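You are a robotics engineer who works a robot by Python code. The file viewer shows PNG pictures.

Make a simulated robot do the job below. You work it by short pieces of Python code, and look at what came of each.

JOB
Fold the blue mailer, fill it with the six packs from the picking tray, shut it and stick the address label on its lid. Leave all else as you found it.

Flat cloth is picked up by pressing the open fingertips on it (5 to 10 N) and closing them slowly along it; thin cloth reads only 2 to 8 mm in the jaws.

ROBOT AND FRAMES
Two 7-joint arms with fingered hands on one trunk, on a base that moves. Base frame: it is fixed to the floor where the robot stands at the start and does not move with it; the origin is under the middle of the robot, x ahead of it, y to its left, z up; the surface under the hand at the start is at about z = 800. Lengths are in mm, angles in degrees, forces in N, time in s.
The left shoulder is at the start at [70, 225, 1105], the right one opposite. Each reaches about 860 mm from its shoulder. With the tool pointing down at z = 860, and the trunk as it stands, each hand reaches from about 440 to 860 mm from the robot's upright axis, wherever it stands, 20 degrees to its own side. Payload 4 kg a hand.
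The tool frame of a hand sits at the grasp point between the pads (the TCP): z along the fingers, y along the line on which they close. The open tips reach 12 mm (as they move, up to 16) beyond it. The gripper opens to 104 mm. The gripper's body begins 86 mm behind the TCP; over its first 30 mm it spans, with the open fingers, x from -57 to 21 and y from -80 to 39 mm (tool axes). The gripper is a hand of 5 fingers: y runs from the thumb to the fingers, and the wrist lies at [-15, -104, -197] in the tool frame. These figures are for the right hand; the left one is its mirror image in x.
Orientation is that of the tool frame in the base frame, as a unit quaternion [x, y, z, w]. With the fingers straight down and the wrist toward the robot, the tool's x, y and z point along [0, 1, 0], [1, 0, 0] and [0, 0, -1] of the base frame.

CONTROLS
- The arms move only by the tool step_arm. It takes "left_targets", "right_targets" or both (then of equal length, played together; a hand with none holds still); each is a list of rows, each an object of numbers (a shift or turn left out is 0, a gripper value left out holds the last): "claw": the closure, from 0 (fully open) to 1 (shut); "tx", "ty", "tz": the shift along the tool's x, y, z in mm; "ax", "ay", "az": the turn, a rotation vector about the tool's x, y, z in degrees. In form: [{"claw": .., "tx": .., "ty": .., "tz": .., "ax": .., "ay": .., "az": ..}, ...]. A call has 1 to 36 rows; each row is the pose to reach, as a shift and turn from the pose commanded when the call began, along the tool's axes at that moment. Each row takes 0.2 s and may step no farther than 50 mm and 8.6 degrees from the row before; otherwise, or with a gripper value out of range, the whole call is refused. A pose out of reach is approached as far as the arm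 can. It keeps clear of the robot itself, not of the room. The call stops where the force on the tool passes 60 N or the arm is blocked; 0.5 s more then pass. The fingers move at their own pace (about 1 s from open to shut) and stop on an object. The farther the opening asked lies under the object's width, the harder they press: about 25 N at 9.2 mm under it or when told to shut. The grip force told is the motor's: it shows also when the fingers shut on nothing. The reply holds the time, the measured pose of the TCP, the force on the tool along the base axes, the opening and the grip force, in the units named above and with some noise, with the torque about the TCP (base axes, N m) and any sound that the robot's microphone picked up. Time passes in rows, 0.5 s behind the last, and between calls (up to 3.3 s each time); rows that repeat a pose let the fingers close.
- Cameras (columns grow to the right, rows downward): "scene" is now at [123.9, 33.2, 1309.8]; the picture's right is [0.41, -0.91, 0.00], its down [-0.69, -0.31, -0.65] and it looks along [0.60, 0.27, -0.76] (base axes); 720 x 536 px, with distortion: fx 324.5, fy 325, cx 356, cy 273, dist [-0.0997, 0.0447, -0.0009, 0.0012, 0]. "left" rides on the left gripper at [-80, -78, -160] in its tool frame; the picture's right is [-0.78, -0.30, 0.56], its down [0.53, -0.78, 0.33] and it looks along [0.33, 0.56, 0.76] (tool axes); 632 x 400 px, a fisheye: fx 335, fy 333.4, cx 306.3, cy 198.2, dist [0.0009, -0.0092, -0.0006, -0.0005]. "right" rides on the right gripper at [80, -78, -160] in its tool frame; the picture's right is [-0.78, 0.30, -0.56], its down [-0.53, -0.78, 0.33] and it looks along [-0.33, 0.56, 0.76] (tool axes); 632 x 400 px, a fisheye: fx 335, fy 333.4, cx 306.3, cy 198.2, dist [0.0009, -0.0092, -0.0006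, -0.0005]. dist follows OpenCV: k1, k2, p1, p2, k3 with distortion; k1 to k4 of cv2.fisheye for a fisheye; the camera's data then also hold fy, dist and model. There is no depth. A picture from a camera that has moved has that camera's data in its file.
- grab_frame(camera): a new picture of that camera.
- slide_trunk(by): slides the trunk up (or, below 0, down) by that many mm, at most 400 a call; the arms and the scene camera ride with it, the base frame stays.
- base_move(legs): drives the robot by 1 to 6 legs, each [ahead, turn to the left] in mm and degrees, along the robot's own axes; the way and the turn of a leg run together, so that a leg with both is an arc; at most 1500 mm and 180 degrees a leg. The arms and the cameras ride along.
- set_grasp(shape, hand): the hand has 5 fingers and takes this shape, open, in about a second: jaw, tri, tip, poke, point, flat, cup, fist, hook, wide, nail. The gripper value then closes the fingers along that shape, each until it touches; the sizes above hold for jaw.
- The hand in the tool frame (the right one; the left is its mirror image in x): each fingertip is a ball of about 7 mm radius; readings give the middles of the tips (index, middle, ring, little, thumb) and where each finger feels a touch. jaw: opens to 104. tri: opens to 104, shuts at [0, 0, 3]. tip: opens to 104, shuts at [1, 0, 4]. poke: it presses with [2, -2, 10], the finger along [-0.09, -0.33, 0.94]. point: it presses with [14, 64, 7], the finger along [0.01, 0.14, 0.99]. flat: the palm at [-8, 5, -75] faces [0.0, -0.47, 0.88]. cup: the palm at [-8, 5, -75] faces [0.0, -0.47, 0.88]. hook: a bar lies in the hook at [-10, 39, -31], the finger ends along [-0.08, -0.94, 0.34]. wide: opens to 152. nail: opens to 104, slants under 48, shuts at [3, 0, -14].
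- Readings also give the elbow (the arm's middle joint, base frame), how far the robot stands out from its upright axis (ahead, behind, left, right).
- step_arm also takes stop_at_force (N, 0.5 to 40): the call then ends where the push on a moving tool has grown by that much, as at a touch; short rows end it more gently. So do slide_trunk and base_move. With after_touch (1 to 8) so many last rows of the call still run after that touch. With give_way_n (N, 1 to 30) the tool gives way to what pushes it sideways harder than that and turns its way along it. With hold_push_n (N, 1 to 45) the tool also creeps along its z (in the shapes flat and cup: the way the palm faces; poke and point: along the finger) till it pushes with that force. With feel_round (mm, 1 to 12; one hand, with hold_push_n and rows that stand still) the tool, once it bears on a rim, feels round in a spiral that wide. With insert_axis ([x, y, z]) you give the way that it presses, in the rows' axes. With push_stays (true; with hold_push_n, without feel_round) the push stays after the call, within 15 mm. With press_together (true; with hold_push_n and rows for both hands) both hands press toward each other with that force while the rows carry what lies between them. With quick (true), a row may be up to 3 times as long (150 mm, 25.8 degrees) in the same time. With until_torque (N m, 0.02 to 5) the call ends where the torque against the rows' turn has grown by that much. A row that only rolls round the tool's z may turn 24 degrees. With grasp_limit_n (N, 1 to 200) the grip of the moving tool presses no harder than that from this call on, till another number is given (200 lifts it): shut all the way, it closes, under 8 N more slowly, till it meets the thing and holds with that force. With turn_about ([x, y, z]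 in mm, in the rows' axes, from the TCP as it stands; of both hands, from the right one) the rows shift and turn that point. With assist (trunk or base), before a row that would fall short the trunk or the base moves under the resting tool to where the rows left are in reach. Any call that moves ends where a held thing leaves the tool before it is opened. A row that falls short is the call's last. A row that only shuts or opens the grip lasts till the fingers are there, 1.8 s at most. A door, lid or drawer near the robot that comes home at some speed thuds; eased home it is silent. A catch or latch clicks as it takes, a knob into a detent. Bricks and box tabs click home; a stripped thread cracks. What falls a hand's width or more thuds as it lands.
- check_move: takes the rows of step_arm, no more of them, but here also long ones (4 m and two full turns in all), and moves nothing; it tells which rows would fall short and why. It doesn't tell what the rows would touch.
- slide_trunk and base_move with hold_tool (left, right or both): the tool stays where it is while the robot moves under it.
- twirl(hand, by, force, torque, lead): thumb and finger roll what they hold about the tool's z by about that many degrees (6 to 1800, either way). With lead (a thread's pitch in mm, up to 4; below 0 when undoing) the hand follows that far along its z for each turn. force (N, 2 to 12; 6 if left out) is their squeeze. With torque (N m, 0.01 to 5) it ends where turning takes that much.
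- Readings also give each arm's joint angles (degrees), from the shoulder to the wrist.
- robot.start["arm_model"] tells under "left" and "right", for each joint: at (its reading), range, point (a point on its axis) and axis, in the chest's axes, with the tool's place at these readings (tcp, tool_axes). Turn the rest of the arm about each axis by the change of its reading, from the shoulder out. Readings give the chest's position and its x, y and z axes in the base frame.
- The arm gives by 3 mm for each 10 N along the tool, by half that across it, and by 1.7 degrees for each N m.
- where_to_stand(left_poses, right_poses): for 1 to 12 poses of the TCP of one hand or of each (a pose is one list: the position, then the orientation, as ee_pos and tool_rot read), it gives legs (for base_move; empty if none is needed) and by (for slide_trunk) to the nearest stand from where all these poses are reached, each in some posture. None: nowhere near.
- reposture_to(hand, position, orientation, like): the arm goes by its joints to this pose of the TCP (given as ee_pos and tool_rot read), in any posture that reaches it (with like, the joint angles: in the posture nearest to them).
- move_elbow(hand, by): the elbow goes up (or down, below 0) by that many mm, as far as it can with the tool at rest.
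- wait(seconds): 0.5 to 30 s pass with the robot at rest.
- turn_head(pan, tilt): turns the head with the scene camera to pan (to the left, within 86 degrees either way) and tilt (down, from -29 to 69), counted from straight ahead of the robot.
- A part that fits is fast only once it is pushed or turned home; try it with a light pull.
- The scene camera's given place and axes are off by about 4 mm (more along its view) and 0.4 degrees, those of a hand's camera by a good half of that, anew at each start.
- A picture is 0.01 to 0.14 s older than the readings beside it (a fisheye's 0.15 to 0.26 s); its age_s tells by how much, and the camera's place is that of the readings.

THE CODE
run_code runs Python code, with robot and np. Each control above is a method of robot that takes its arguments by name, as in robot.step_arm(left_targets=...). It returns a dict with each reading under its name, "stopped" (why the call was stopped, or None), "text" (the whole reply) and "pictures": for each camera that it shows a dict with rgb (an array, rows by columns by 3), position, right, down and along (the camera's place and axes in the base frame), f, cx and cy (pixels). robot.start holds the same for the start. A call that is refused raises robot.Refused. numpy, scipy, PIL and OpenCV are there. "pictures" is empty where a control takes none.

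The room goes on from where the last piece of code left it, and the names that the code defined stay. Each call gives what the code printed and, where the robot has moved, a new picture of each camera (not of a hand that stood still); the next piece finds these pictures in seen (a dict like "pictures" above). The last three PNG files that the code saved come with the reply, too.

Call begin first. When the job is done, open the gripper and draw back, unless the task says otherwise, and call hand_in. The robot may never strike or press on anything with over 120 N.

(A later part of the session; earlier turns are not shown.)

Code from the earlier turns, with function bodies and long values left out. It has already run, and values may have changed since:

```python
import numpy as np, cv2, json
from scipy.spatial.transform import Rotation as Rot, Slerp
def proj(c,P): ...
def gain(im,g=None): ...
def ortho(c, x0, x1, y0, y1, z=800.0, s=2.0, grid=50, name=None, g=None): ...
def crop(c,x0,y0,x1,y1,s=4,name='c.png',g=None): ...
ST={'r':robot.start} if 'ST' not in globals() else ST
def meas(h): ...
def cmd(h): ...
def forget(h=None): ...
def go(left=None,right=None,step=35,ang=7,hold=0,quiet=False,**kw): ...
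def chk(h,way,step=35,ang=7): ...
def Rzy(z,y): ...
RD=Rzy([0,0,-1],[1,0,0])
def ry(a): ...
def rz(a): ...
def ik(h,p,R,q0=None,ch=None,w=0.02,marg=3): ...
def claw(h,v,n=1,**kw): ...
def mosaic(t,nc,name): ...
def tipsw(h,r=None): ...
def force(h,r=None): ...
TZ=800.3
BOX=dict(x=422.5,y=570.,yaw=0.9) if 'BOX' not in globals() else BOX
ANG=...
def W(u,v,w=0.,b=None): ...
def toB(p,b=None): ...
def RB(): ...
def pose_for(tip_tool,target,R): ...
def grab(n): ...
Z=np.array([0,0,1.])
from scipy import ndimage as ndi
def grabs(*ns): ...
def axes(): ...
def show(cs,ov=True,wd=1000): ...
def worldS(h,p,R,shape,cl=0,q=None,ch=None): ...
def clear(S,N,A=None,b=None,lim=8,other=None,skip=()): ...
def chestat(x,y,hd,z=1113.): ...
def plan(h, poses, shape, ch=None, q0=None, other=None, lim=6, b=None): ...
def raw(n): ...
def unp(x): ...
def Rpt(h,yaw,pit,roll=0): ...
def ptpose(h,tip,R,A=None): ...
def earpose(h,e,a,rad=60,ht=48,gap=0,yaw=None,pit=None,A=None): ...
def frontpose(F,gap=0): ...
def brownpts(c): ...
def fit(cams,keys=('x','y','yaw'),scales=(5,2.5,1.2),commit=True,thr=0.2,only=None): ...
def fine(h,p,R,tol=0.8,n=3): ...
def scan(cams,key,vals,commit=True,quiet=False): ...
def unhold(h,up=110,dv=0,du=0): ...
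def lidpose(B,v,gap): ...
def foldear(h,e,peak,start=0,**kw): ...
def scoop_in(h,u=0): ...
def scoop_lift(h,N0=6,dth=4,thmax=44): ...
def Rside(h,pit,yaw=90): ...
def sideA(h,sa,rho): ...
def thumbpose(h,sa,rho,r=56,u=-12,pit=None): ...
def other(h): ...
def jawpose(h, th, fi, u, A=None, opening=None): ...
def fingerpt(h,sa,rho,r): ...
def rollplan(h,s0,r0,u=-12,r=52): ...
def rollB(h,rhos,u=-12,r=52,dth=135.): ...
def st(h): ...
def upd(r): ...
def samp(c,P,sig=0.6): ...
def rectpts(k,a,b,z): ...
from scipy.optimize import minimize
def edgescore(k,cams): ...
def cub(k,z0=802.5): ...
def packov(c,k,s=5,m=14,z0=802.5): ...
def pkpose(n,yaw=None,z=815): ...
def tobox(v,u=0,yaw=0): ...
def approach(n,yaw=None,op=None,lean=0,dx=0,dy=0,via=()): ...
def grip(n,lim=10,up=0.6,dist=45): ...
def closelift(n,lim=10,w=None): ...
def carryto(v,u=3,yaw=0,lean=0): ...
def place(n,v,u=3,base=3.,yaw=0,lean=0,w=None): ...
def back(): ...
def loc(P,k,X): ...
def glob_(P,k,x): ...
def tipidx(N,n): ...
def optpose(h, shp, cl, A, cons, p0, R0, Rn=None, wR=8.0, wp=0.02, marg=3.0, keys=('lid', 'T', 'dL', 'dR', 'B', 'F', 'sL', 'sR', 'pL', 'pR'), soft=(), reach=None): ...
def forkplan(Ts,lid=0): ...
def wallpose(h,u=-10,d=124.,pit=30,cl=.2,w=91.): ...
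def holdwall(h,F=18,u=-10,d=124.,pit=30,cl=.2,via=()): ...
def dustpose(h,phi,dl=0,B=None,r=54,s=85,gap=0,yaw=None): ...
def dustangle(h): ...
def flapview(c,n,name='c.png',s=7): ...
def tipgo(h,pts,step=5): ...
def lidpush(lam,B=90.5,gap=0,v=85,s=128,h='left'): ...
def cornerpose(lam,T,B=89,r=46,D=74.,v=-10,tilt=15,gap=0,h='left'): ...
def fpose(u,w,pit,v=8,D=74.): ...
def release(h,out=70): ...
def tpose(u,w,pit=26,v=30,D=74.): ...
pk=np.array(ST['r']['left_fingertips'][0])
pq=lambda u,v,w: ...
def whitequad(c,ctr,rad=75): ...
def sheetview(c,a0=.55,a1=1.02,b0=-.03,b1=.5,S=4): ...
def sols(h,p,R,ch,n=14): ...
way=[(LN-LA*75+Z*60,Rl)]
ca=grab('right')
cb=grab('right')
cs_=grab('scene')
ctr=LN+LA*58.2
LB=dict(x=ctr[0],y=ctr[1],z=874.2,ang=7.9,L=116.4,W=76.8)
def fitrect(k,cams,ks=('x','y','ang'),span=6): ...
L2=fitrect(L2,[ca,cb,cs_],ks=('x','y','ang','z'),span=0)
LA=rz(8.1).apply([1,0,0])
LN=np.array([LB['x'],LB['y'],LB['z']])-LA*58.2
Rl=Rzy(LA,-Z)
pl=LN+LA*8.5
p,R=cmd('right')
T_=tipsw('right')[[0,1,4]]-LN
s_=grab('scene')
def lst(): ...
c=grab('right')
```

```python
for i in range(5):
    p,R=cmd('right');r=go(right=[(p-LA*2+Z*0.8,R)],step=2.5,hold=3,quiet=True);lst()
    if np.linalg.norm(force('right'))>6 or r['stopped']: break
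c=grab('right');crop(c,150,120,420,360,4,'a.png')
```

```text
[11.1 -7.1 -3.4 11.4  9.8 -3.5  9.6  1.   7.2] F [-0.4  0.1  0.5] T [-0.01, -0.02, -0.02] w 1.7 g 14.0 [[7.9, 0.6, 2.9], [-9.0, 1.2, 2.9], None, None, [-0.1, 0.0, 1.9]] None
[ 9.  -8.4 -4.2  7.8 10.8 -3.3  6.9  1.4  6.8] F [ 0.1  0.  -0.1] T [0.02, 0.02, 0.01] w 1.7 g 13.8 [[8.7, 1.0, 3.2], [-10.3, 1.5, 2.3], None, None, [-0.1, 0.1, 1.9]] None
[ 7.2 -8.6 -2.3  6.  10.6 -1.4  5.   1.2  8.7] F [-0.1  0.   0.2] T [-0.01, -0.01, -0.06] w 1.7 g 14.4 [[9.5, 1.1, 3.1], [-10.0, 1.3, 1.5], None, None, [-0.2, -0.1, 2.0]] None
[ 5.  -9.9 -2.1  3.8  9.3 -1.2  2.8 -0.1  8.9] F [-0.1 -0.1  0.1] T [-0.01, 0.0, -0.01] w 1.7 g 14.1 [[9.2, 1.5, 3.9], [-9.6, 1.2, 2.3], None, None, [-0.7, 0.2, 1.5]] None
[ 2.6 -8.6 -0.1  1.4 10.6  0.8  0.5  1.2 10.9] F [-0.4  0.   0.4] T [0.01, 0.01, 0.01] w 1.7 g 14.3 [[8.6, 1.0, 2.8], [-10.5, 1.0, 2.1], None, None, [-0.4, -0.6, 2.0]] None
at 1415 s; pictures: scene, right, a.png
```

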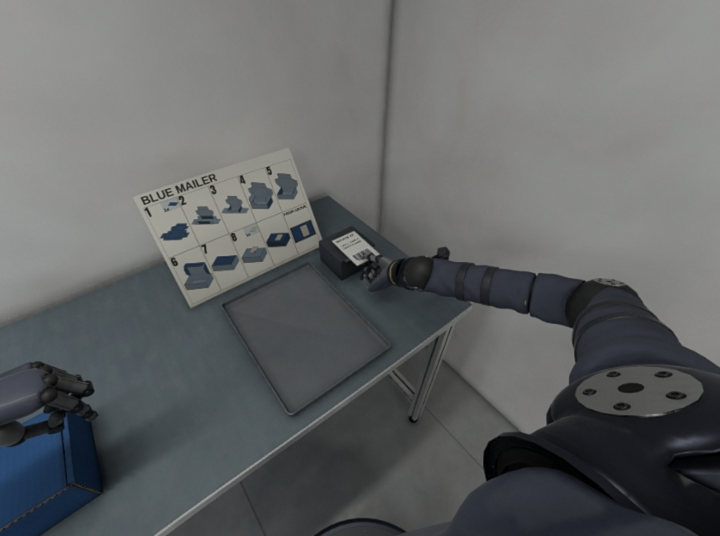

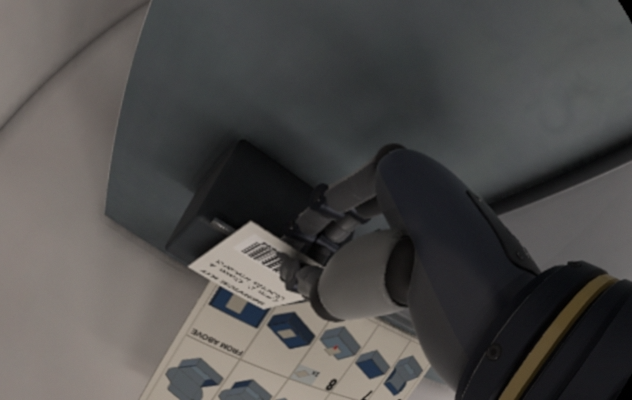

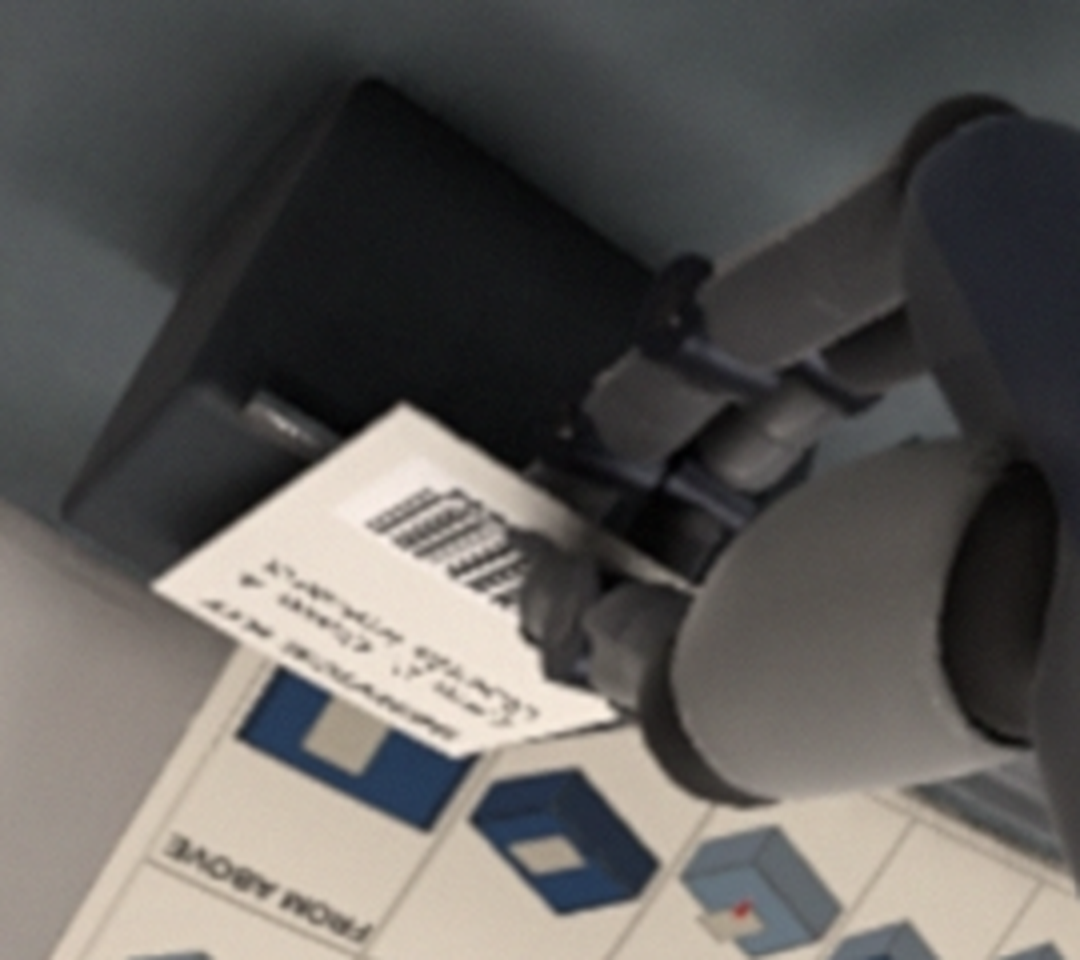

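```python
p,R=cmd('right');r=go(right=[(p-LA*10+Z*25,R),(p-LA*80+Z*130+np.array([0,40,0]),R)],step=12,hold=3,quiet=True);lst()
def labelcorners(x):
    Rr=Rot.from_rotvec(np.radians(x[3:]));return x[:3]+Rr.apply(np.array([[38.4,0,0],[-38.4,0,0],[-38.4,0,116.4],[38.4,0,116.4]]))
def labelscore(x,cams,pose):
    C=pose[0]+pose[1].apply(labelcorners(x));ct=C.mean(0);s=0
    for c in cams:
        g=c.setdefault('_g',cv2.GaussianBlur(c['rgb'].astype(np.float32),(0,0),.7)).mean(2)
        for i in range(4):
            P=np.linspace(C[i],C[(i+1)%4],40)[2:-2];uv=proj(c,P);t=np.gradient(uv,axis=0);n=np.c_[t[:,1],-t[:,0]];n/=np.linalg.norm(n,axis=1,keepdims=True)
            if n.mean(0)@(uv.mean(0)-proj(c,[ct])[0])<0: n=-n
            a=ndi.map_coordinates(g,(uv-n*1.)[:,::-1].T,order=1);b=ndi.map_coordinates(g,(uv+n*1.)[:,::-1].T,order=1)
            s+=np.clip(a-b,-5,60).mean()
    return s
def fitlabel(cams,x0):
    pose=meas('right');best=None
    for rxx in (-6,-3,0,3,6):
        for ryy in (-3,0,3):
            x=np.array(x0,float)+[0,0,0,rxx,ryy,0]
            r=minimize(lambda x:-labelscore(x,cams,pose)+.5*(x[1]-x0[1])**2,x,method='Nelder-Mead',options=dict(initial_simplex=x+np.vstack([np.zeros(6),np.eye(6)*1.2]),xatol=.05,fatol=.1,maxfev=400))
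            if best is None or r.fun<best.fun: best=r
    print('label in tool',best.x,'score %.0f'%-best.fun);return best.x
def labelov(c,C,m=25):
    uv=proj(c,C);x0,y0=np.maximum(uv.min(0)-m,0).astype(int);x1,y1=(uv.max(0)+m).astype(int);im=gain(c['rgb'])[y0:y1,x0:x1];s=min(520/im.shape[0],520/im.shape[1])
    im=np.ascontiguousarray(cv2.resize(im,None,fx=s,fy=s,interpolation=cv2.INTER_CUBIC))
    for u,v in (uv-[x0,y0]+.5)*s-.5: cv2.circle(im,(int(round(u)),int(round(v))),3,(255,0,255),-1)
    out=np.zeros((522,522,3),np.uint8);out[:im.shape[0],:im.shape[1]]=im;return out
cl_=[grab('right'),grab('scene')];XL=fitlabel(cl_,[0,1,-9.5,5,0,0])
mosaic([labelov(c,meas('right')[0]+meas('right')[1].apply(labelcorners(XL))) for c in cl_],2,'a.png')
```

```text
[-71.9  30.7 130.7 -72.4  49.6 130.3 -73.3  40.2 140.4] F [-0.2  0.3  0.1] T [-0.02, -0.03, 0.01] w 1.4 g 14.1 [[9.5, 0.2, 3.2], [-9.6, 0.8, 2.2], None, None, [0.2, -0.5, 1.6]] None
label in tool [  0.1  -0.1 -10.8   3.9   1.1  -0.8] score 309
at 1419 s; pictures: scene, right, a.png
```

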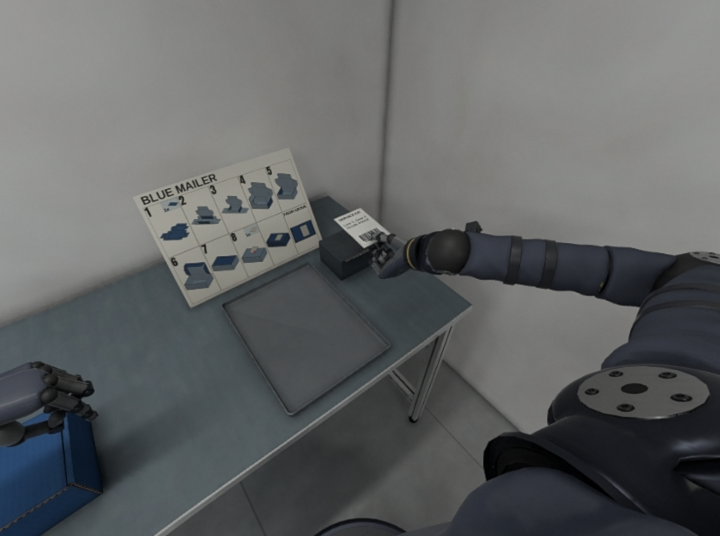

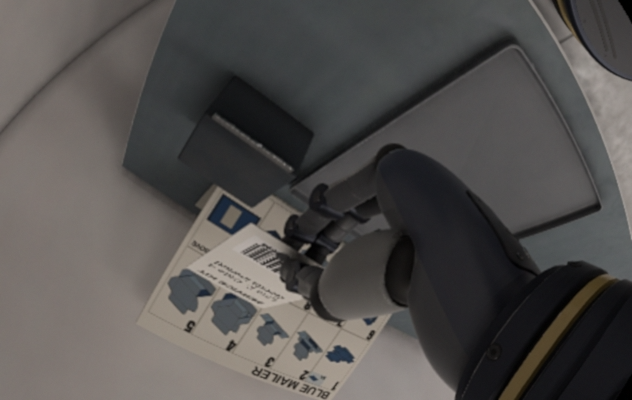

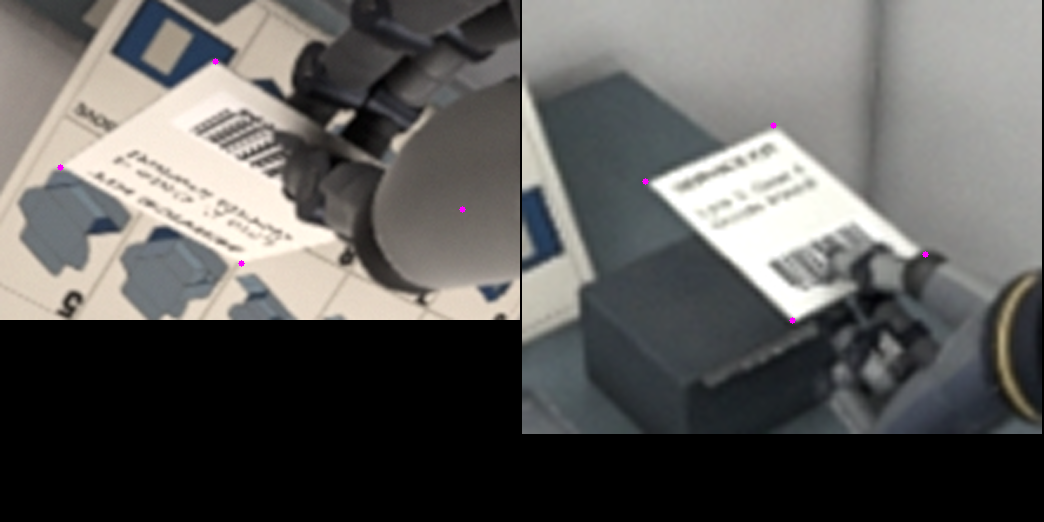

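```python
def laypose(al,wfar,du=0,dv=0):
    # the label's far edge at u=+58, v=-19.8, height wfar; label tilted nose-down by al
    U,V=axes();d=U*np.cos(np.radians(al))-Z*np.sin(np.radians(al));Rlab=Rzy(d,-Z)
    near=W(57.5+du,-19.8+dv,wfar)-d*116.4
    R=Rlab*Rot.from_rotvec(np.radians(XL[3:])).inv();return near-R.apply(XL[:3]),R
ANG.update(B=91,F=89,lid=90.5,T=90,dL=98,dR=100)
for al in (8,11,14,17,20):
    p,R=laypose(al,81.5)
    print(al,toB(p),'| shut:',clear(*worldS('right',p,R,'tri',1),lim=6,skip=('T','dL','dR')),'| open:',clear(*worldS('right',p,R,'tri',.9),lim=3,skip=('T','dL','dR')))
p,R=laypose(17,81.5);Rp=RB()*rz(-70)*ry(-10)*RD;pl_=pose_for(pk,W(45,-19.8,90),Rp)
for b in ((-180,600,8),(-200,560,8),(-200,560,20),(-150,480,25),(-200,680,0),(-220,620,8)):
    ch=chestat(*b,1200);q,e=ik('right',p,R,q0=[70,40,-80,110,45,-65,-95],ch=ch);q2,e2=ik('left',pl_,Rp,q0=[40,35,-35,90,80,-80,-30],ch=ch)
    print(b,np.round(q).astype(int).tolist(),round(e),np.round(q2).astype(int).tolist(),round(e2))
```

```text
8 [-47.2 -19.5  95.4] | shut: F:idx1=-6 F:idx2=-6 F:mid1=-7 F:mid2=-7 F:rng1=-2 F:rng2=-2 lid:idx1=-3 lid:idx2=-4 lid:idx3=-1 lid:mid1=4 lid:mid2=-8 lid:mid3=-8 lid:rng1=3 lid:rng2=3 | open: F:idx1=-8 F:idx2=-8 F:mid1=-5 F:mid2=-7 F:rng1=-2 F:rng2=-2 lid:idx1=-2 lid:idx2=-8 lid:idx3=-6 lid:mid2=-3 lid:mid3=-7
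11 [-46.3 -19.5 100.8] | shut: F:idx1=1 F:idx2=1 F:mid1=-7 F:mid2=-7 F:rng1=0 F:rng2=0 lid:idx1=3 lid:idx2=3 lid:idx3=5 lid:mid1=0 lid:mid2=-8 lid:mid3=-4 lid:rng1=5 lid:rng2=5 | open: F:idx1=-2 F:idx2=-2 F:mid1=-4 F:mid2=-8 F:rng1=0 F:rng2=0 lid:idx1=1 lid:idx2=-1 lid:idx3=0 lid:mid2=-8 lid:mid3=-8
14 [-45.2 -19.5 106.2] | shut: F:mid1=-6 F:mid2=-6 lid:mid1=0 lid:mid2=-4 lid:mid3=2 | open: F:mid1=-4 F:mid2=-8 lid:mid1=2 lid:mid2=-5 lid:mid3=-2
17 [-43.8 -19.5 111.6] | shut: F:mid1=1 F:mid2=1 lid:mid1=5 lid:mid2=3 | open: F:mid1=-1 F:mid2=-1 lid:mid2=1
20 [-42.  -19.5 116.8] | shut:  | open: 
(-180, 600, 8) [70, 31, -91, 114, 39, -82, -95] 0 [55, 4, -46, 62, 64, -62, -35] 0
(-200, 560, 8) [72, 24, -90, 106, 40, -81, -96] 0 [57, 6, -43, 56, 69, -63, -42] 0
(-200, 560, 20) [69, 40, -89, 117, 38, -84, -90] 0 [67, -15, -44, 27, 73, -60, -59] 0
(-150, 480, 25) [69, 30, -90, 117, 37, -94, -79] 0 [59, -5, -46, 48, 73, -67, -54] 0
(-200, 680, 0) [72, 34, -90, 111, 42, -73, -107] 0 [55, 4, -45, 60, 60, -59, -28] 0
(-220, 620, 8) [71, 34, -89, 109, 41, -77, -101] 0 [62, -4, -45, 43, 68, -58, -44] 0
at 1419 s; pictures: none, as the robot has not moved
```

```python
upd(robot.turn_head(pan=0,tilt=45))
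x,y,hd=ST['r']['robot x, y, heading'];tx,ty=-180,610;dr=np.degrees(np.arctan2(ty-y,tx-x))
r=upd(robot.base_move(legs=[[0,float(dr-hd)],[float(np.hypot(tx-x,ty-y)),0],[0,float(9-dr)]]));forget();print(r['stopped'],r['robot x, y, heading'])
r=upd(robot.wait(seconds=2));print(r['robot x, y, heading'],meas('right')[0],meas('left')[0],r['right_gripper_width'],r.get('right_touch'))
cs=grabs();print(fit(cs[:1],('x','y','yaw'),scales=(8,5,2.5,1.2),only=['base','F','B','lid','sL','sR','pL','pR']));show(cs)
```

```text
None [-189.0, 602.7, 9.5]
[-189.0, 602.7, 9.6] [ 441.1  375.4 1010.9] [213.5 902.2 989.7] 1.7 [[9.0, 1.0, 3.2], [-10.2, 0.9, 1.9], None, None, [-0.5, 0.3, 2.0]]
fit {'x': 410.2, 'y': 622.4, 'yaw': 9.4} n [523] med 0.43
[410.2 622.4   9.4]
at 1433 s; pictures: scene, right, left, a.png, b.png
```

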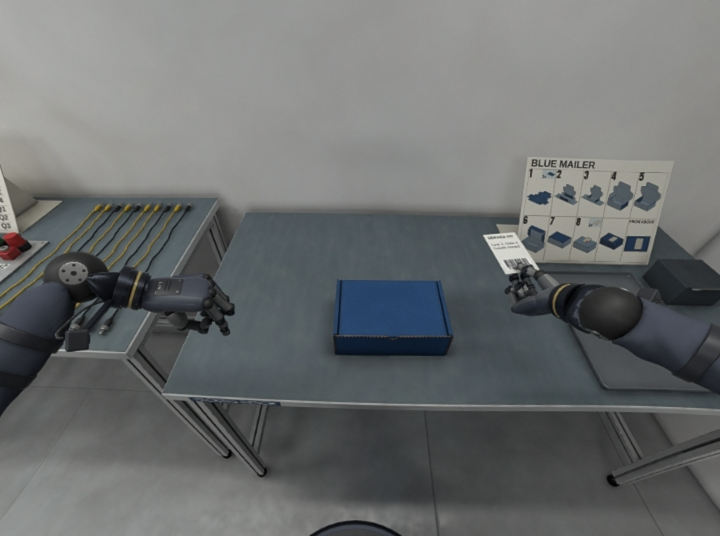

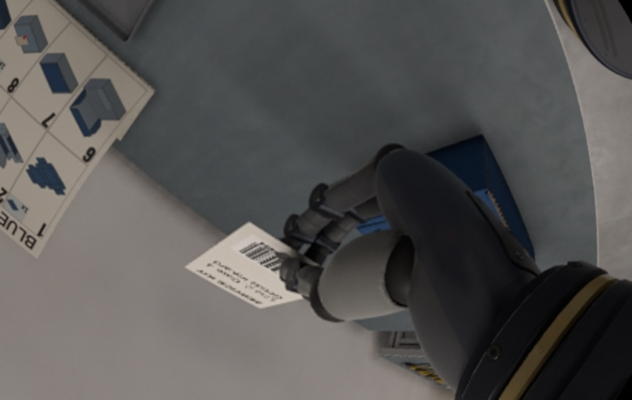

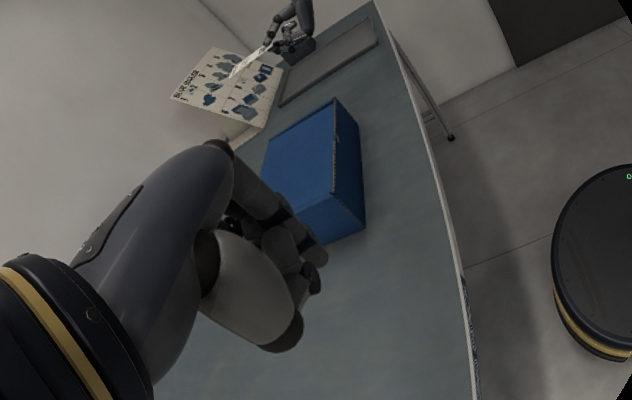

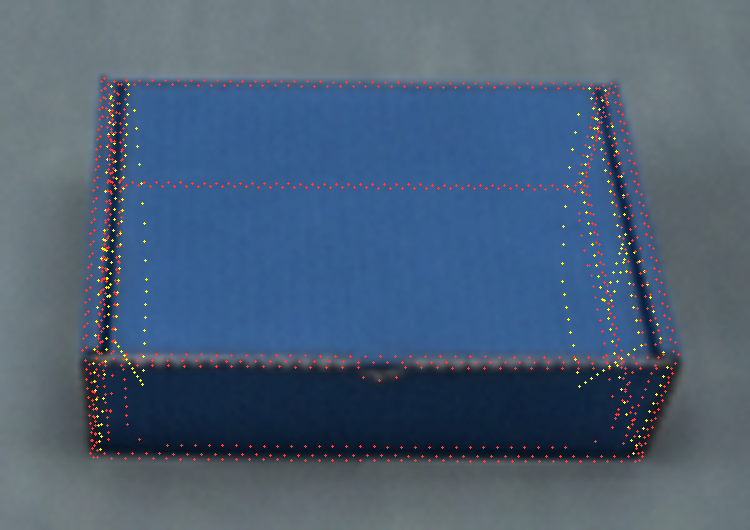

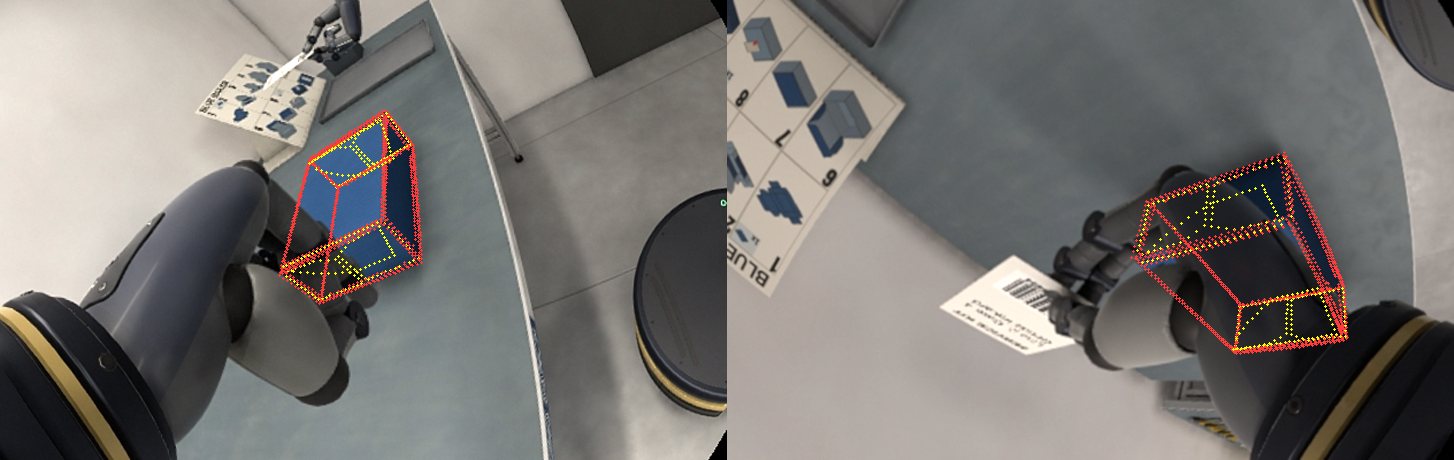

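```python
Rp=RB()*rz(-75)*ry(-12)*RD;pq=lambda u,v,w:(pose_for(pk,W(u,v,w),Rp),Rp)
way=[pq(20,120,190),pq(55,-20,130),pq(55,-20,100)];t=chk('left',way);print(t[:40]);plan('left',way,'poke',other=other('left'))
if 'every row' in t:
    go(left=way,step=25,hold=2,quiet=True)
    r=go(left=[pq(55,-20,80)],step=2,stop_at_force=1.5,quiet=True);r=upd(robot.wait(seconds=.6));st('left');wl=toB(tipsw('left'))[0][2]-7.3;print('lid top',wl)
    p,R=cmd('left');go(left=[(p+Z*20,R)],step=10,quiet=True);forget('left')
    go(left=[pq(60,70,170)],step=25,hold=2,quiet=True)
    p,R=laypose(21,115);way=[(W(-40,-130,200),Rot.concatenate([R])[0]),(p+Z*30,R),(p,R)]
    t=chk('right',way+[laypose(21,80)]);print(t[:200]);plan('right',[(*w_,1) for w_ in way+[laypose(21,80)]],'tri',other=other('right'))
```

```text
every row is in reach
left fingertips at
[411, 750, 993] [54, 19, -37, 75, 77, -76, -43]  
[469, 617, 933] [60, -2, -43, 48, 71, -63, -50]  
[469, 617, 903] [58, -3, -43, 44, 72, -60, -54]  
t=1440.7 stopped=stopped in row 10 (left hand): the force on the tool changed by as much as was asked; the commanded pose now lies on the row's line, as far along as the tool got
  left p=[467.  617.  889.2] F=[0.3 0.3 0.7] w=0.2 g=0.0
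  | left_touch: [[-5.6, 4.7, 10.9], -, -, -, -]
  | right_touch: [[9.1, 1.1, 2.8], [-10.0, 1.1, 1.5], -, -, [-0.3, 0.1, 1.9]]
  | left joints allow a turn about the tool's z of: [10.0, -110.0]
  | stopped in row 10 (left hand): the force on the tool changed by as much as was asked; the commanded pose now lies on the row's line, as far along as the tool got
[ 51.9 -15.1  86.4  60.1   1.  133.6  46.5  -4.7 127.2] F [0.5 0.  0.7] touch [] w 0.2 g 0.1 None []
lid top 79.11335780818952
every row is in reach
right fingertips at the last pose, as now bent (base frame): [[374.0, 588.0, 911.0], [370.0, 607.0, 910.0], [310.0, 610.0, 949.0], [306.0, 622.0, 953.0], [376.0, 597.0, 921.0]]
[392, 488, 1000] [58, 49, -63, 120, 49, -88, -118]  
[373, 596, 982] [60, 31, -69, 114, 41, -95, -109]  
[373, 596, 952] [57, 31, -71, 113, 38, -91, -108]  
[373, 596, 917] [54, 31, -73, 110, 34, -87, -108]
at 1444 s; pictures: scene, right, left
```

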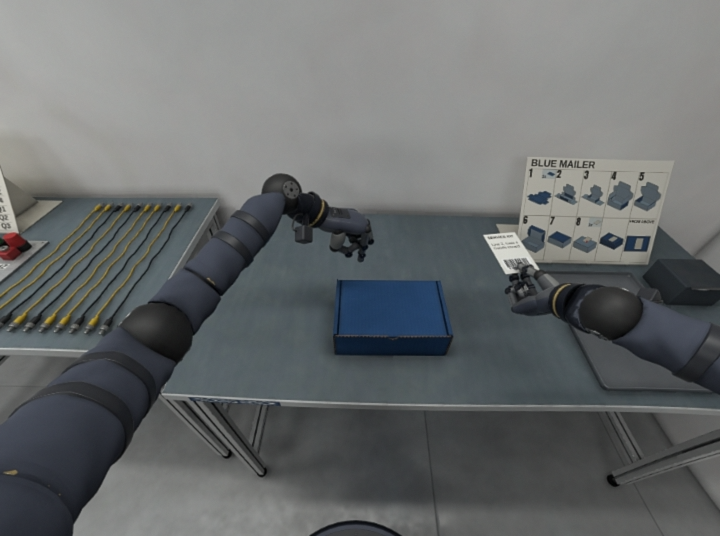

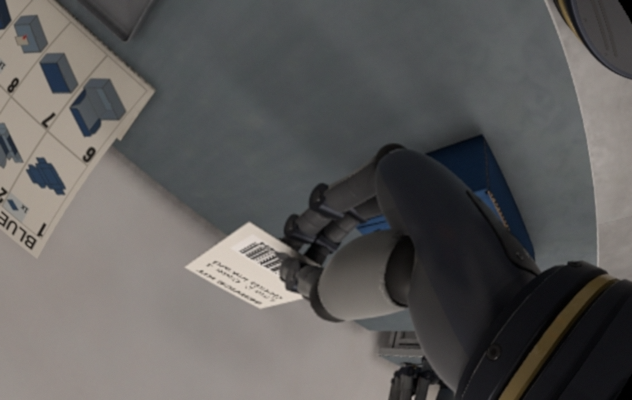

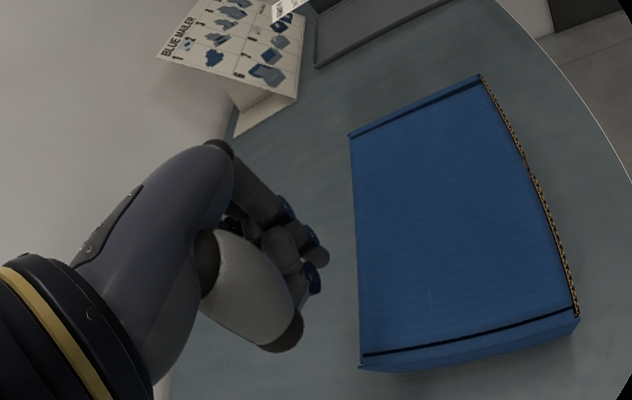

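```python
cs0=grabs();fit(cs0[:2],('x','y','yaw'),only=['base','F','B','lid','sL','sR','pL','pR'])
p,R=laypose(21,100)
r=go(right=way[:2]+[(p,R)],step=20,ang=5,hold=3,quiet=True);print(r['stopped'],r['right_gripper_width'],fine('right',p,R),np.degrees((meas('right')[1]*R.inv()).as_rotvec()))
cs=grabs();XL=fitlabel(cs,XL)
C=meas('right')[0]+meas('right')[1].apply(labelcorners(XL));print(toB(C))
mosaic([labelov(c,C) for c in cs],3,'a.png')
```

```text
fit {'x': 410.1, 'y': 622.5, 'yaw': 9.1} n [532, 589, 935] med 0.41
None 1.7 [-1.2 -0.9  0.1] [0.  0.2 0.2]
label in tool [  0.8  -0.8 -12.5   4.1   1.9  -0.3] score 464
[[-51.5 -58.3 142.8]
 [-50.6  18.5 143.1]
 [ 58.1  17.2 101.4]
 [ 57.1 -59.6 101.1]]
at 1450 s; pictures: scene, right, a.png
```

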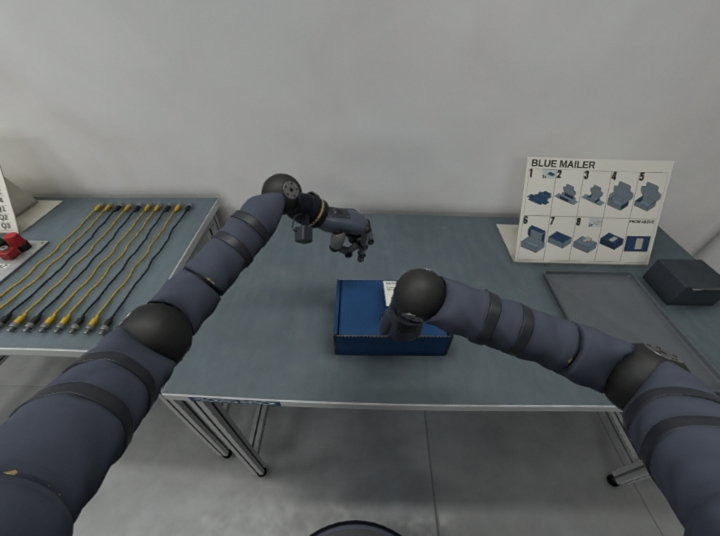

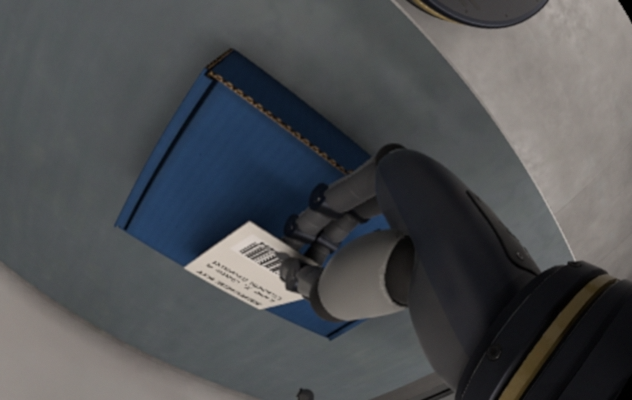

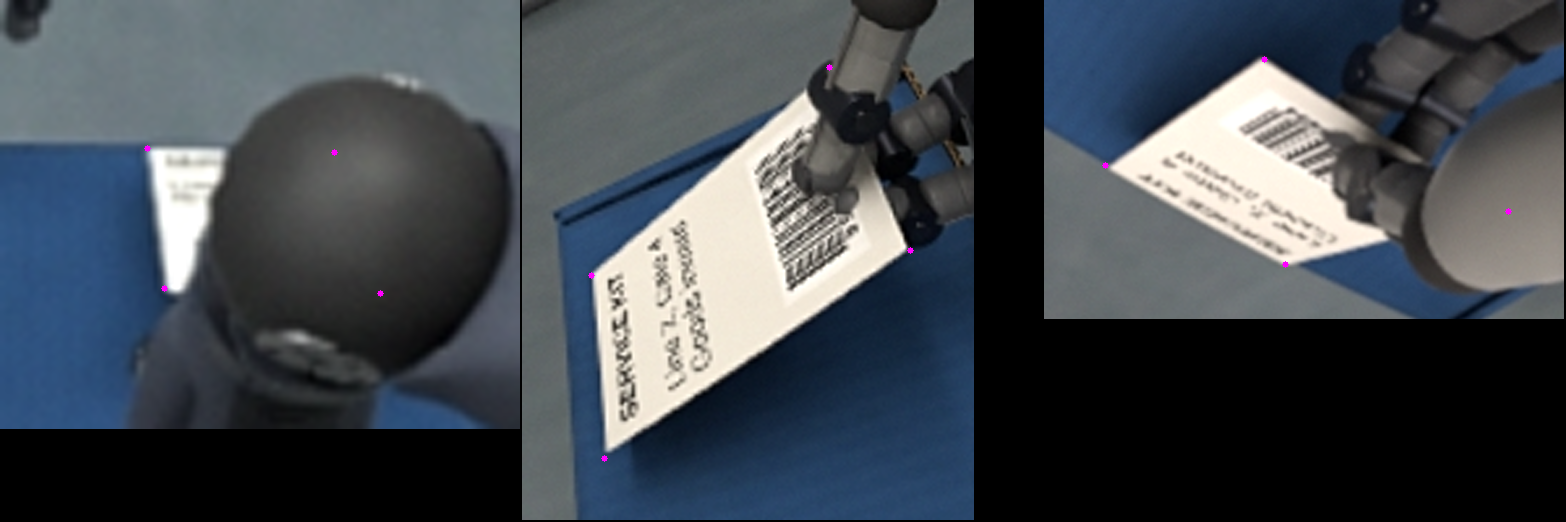

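```python
p,R=laypose(21,88,du=1.3);print(clear(*worldS('right',*laypose(21,80.5,du=1.3),'tri',.9),lim=8,skip=('T','dL','dR')))
dl=cmd('right')[0]-meas('right')[0]
go(right=[(p+dl,R)],step=4,hold=3,quiet=True);print(fine('right',p,R,n=2))
lw=[pq(62,20,135),pq(52,-20,108)];plan('left',lw+[pq(52,-20,90)],'poke',other=other('left'))
go(left=lw,step=15,hold=3,quiet=True);print(fine('left',*lw[-1],n=2));st('left')
C=meas('right')[0]+meas('right')[1].apply(labelcorners(XL));print(toB(C))
p,R=cmd('right');dz=toB(C)[2:,2].mean()-80.5;go(right=[(p-Z*dz,R)],step=1.5,hold=4,quiet=True);print(force('right'),ST['r']['right_ft_torque'])
cs=grabs();C=meas('right')[0]+meas('right')[1].apply(labelcorners(XL));print(toB(C))
mosaic([labelov(c,C) for c in cs[1:]],2,'a.png')
```

```text
F:mid1=6 F:mid2=6 lid:mid2=8
[ 1.2  1.3 -0.3]
[469, 658, 938] [61, 4, -46, 50, 78, -63, -51]  
[465, 617, 911] [59, 0, -48, 47, 76, -59, -51]  
[465, 617, 893] [58, -1, -48, 44, 76, -58, -54]  lid:idx3=1
[0.1 0.4 0.3]
[ 51.5 -17.8 108.1  58.5   0.1 155.9  44.9  -5.6 149.4] F [0.2 0.2 0. ] touch [] w 0.2 g 0.1 None []
[[-51.3 -59.3 129.9]
 [-51.   17.5 130.1]
 [ 57.6  17.2  88.4]
 [ 57.3 -59.6  88.1]]
[-0.2 -0.1 -0.1] [-0.02, -0.01, -0.01]
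[[-51.1 -59.5 121.6]
 [-50.7  17.3 121.8]
 [ 57.9  17.   80.1]
 [ 57.6 -59.8  79.8]]
at 1459 s; pictures: scene, right, left, a.png
```

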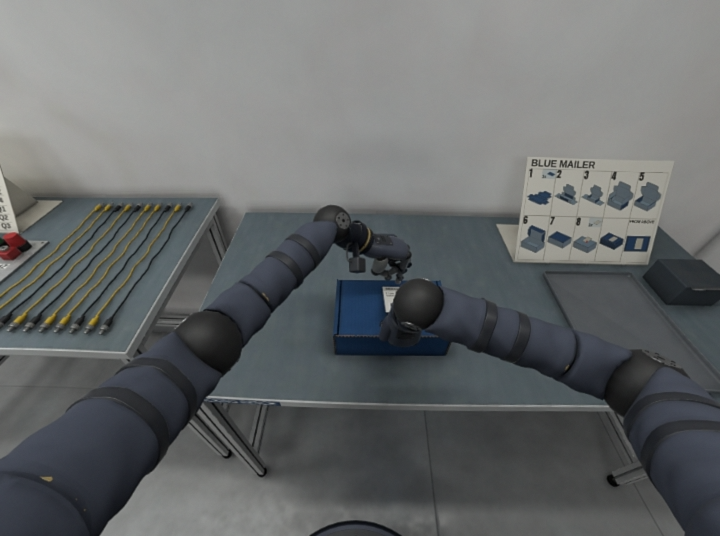

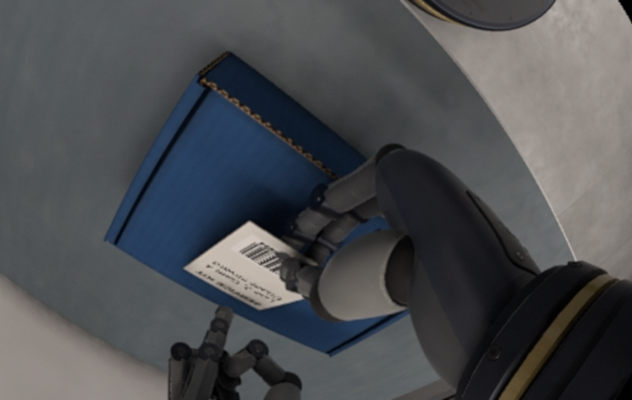

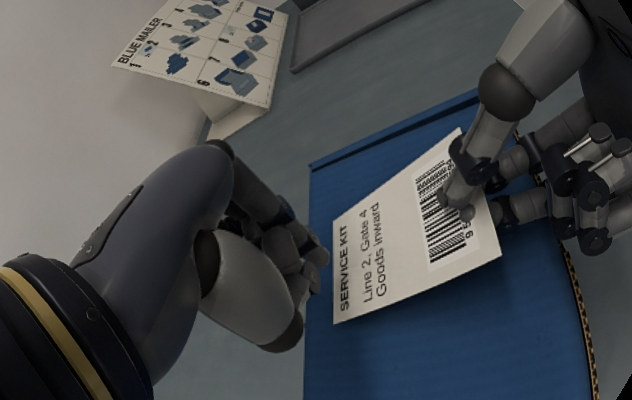

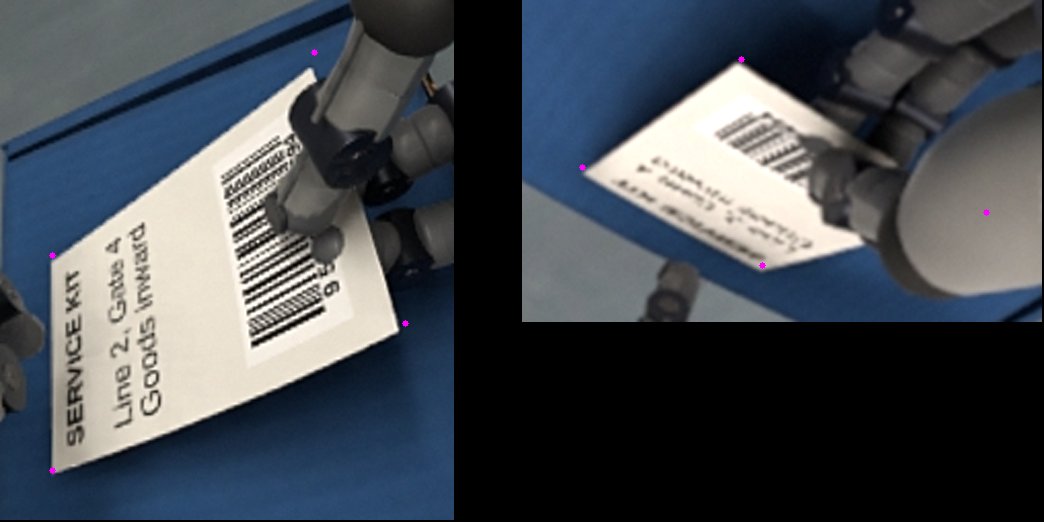

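```python
p,R=cmd('left');U,V=axes();r=go(left=[(p-Z*10-V*2,R)],step=4,quiet=True)
p,R=cmd('left');r=go(left=[(p-Z*14,R)],step=1.5,stop_at_force=1.5,quiet=True)
r=go(left=[cmd('left')],hold=5,hold_push_n=2.5,push_stays=True,quiet=True,insert_axis=R.inv().apply(-Z).tolist());st('left');print(force('right'),r['right_gripper_width'],r.get('right_touch'))
cs=grabs();mosaic([labelov(c,C) for c in cs[1:]],2,'a.png')
```

```text
t=1461.5 stopped=stopped in row 8 (left hand): the force on the tool changed by as much as was asked; the commanded pose now lies on the row's line, as far along as the tool got
  left p=[465.6 615.5 893.5] F=[-0.3  1.1  0.5] w=0.2 g=0.0
  | right_touch: [[9.1, 1.1, 4.0], [-9.4, 1.3, 2.0], -, -, [0.6, -0.2, 2.4]]
  | left joints allow a turn about the tool's z of: [10.0, -100.0]
  | stopped in row 8 (left hand): the force on the tool changed by as much as was asked; the commanded pose now lies on the row's line, as far along as the tool got
[ 52.8 -17.2  88.5  59.2   0.6 137.1  45.6  -5.1 130.6] F [0.6 0.3 1.9] touch [0] w 0.2 g 0.1 None []
[-0.4  0.1 -0.1] 1.7 [[9.6, 1.4, 3.9], [-10.0, 1.5, 2.5], None, None, [-0.1, 0.3, 1.1]]
at 1463 s; pictures: scene, left, a.png
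```

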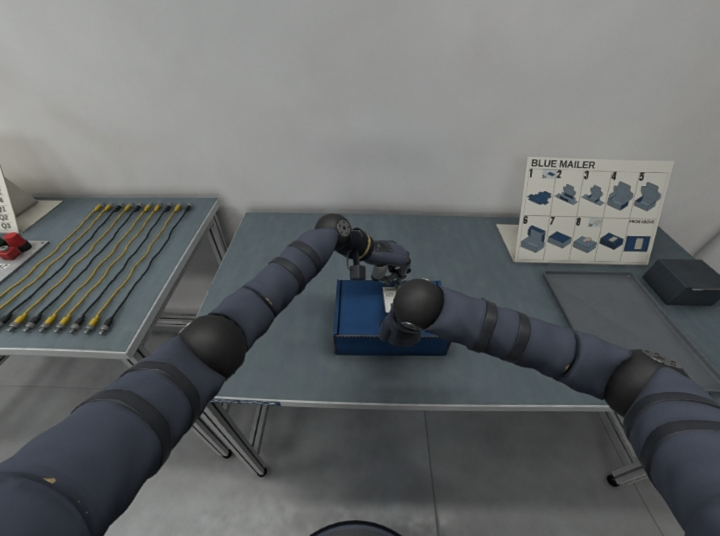

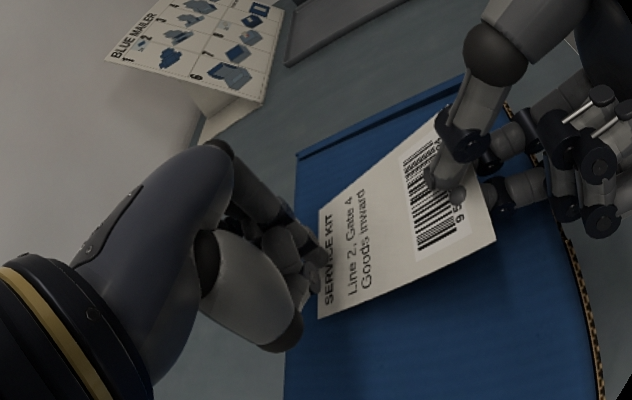

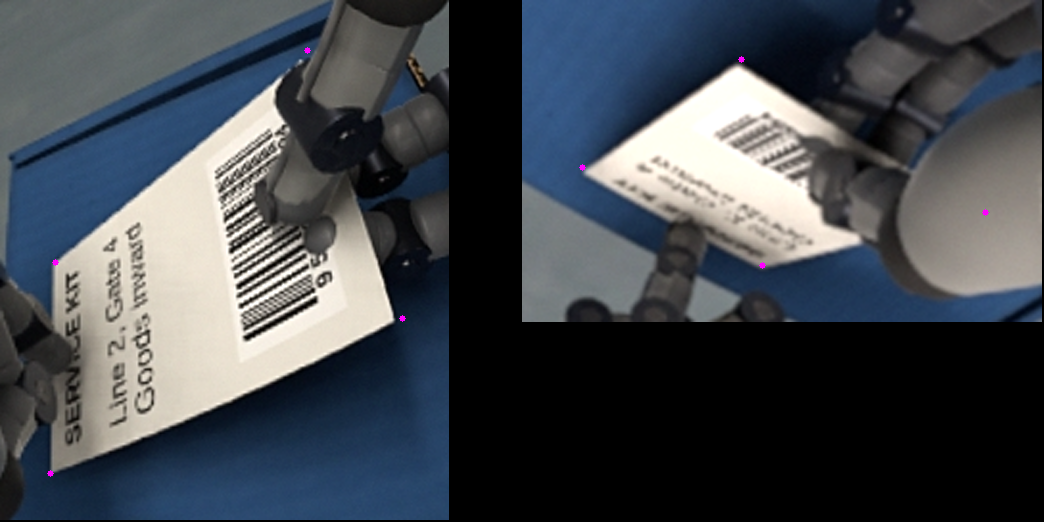

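```python
r=claw('right',.92,n=4);print(r['right_gripper_width'],r.get('right_touch'),force('right'));st('left')
c1=grab('left')
p,R=cmd('right');U,V=axes()
for d,dz in ((6,0),(12,-1),(18,-2),(26,-3)):
    r=go(right=[(p-U*d+Z*dz,R)],step=2,hold=2,quiet=True);print(d,r['right_gripper_width'],r.get('right_touch'),force('right'),force('left'))
c2=grab('left');c3=grab('right')
mosaic([labelov(c,C,m=40) for c in (c1,c2,c3)],3,'a.png')
```

```text
6.4 None [-0.3  0.  -0.1]
[ 52.9 -17.4  88.6  59.4   0.5 137.1  45.8  -5.2 130.7] F [0.8 0.1 2.9] touch [0] w 0.2 g 0.0 None []
6 6.4 None [0.1 0.3 0. ] [ 0.4 -0.5  2.8]
12 6.4 None [-0.1  0.1 -0.2] [ 0.5 -0.3  2.3]
18 6.4 [[8.7, 2.9, 8.1], None, None, None, None] [ 0.1  0.1 -0. ] [ 0.6 -0.3  1.9]
26 7.7 None [0.1 0.2 0. ] [-0.   0.5  0.3]
at 1471 s; pictures: scene, right, left, a.png
```

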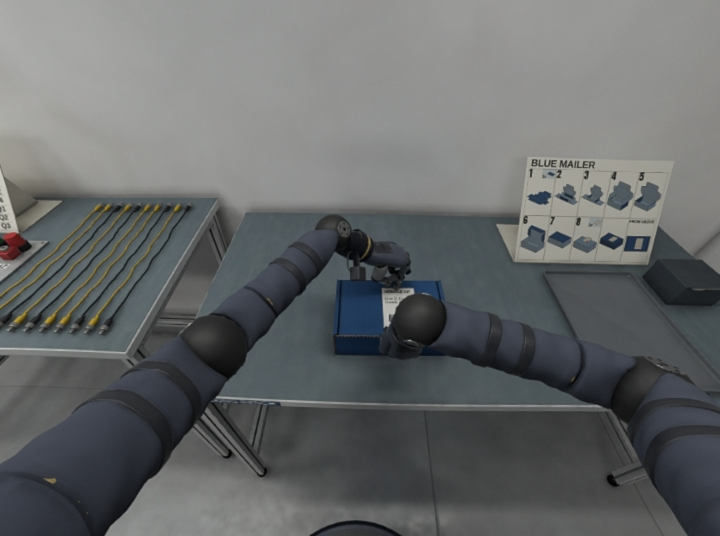

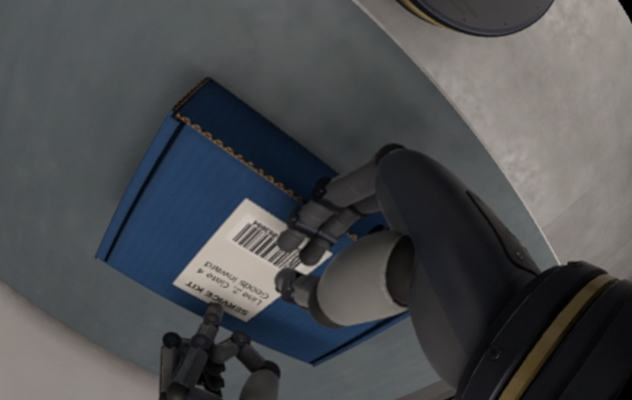

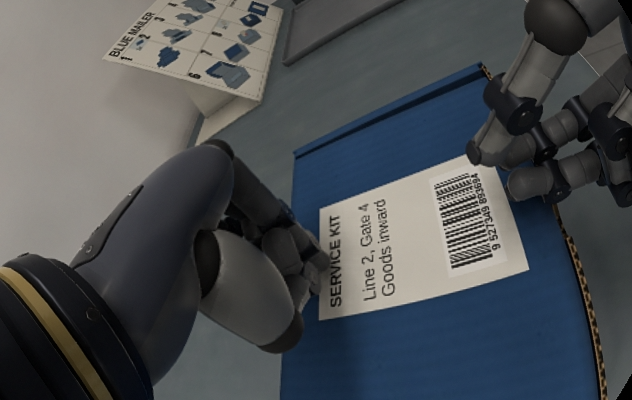

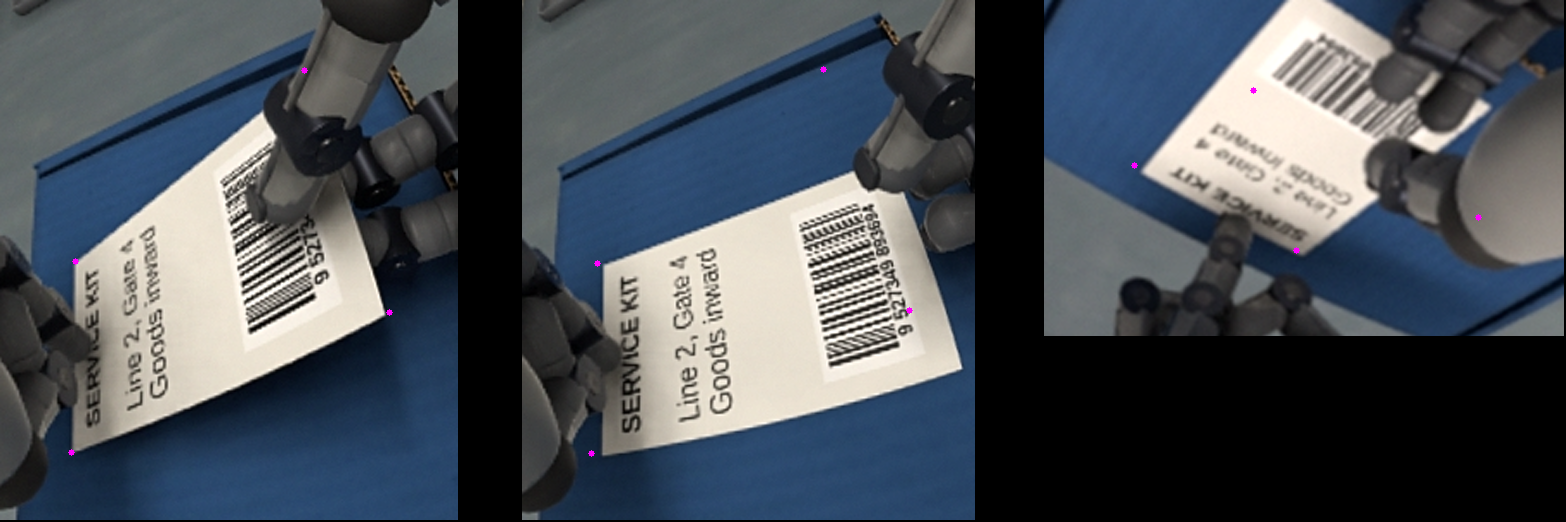

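```python
p,R=cmd('right');r=go(right=[(p-U*15+Z*30,R),(W(-60,-170,210),R)],step=20,hold=1,quiet=True)
cs=grabs();st('left')
fit(cs[:2],('x','y','yaw'),only=['base','F','B','lid','sL','sR','pL','pR'])
c0=W(0,-20,80.3);LK=dict(x=c0[0],y=c0[1],z=c0[2],ang=BOX['yaw'],L=116.4,W=76.8)
for c in cs[:2]:
    k=fitrect(LK,[c]);print(toB([k['x'],k['y'],k['z']]),k['ang']-BOX['yaw'])
mosaic([ortho(c,310,510,480,770,z=TZ+80,s=2.4,grid=0) for c in cs[:2]],2,'a.png')
```

```text
[ 52.6 -18.5  87.   58.7  -0.7 134.7  44.8  -6.2 128.6] F [ 0.9 -0.5  2.3] touch [0] w 0.2 g 0.0 None []
fit {'x': 410.7, 'y': 625.5, 'yaw': 9.4} n [544, 448, 961] med 0.59
[ -4.1 -22.3  80.3] -0.08628254809895708
[ -2.1 -21.2  80.3] 0.013717451901042566
at 1474 s; pictures: scene, right, a.png
```

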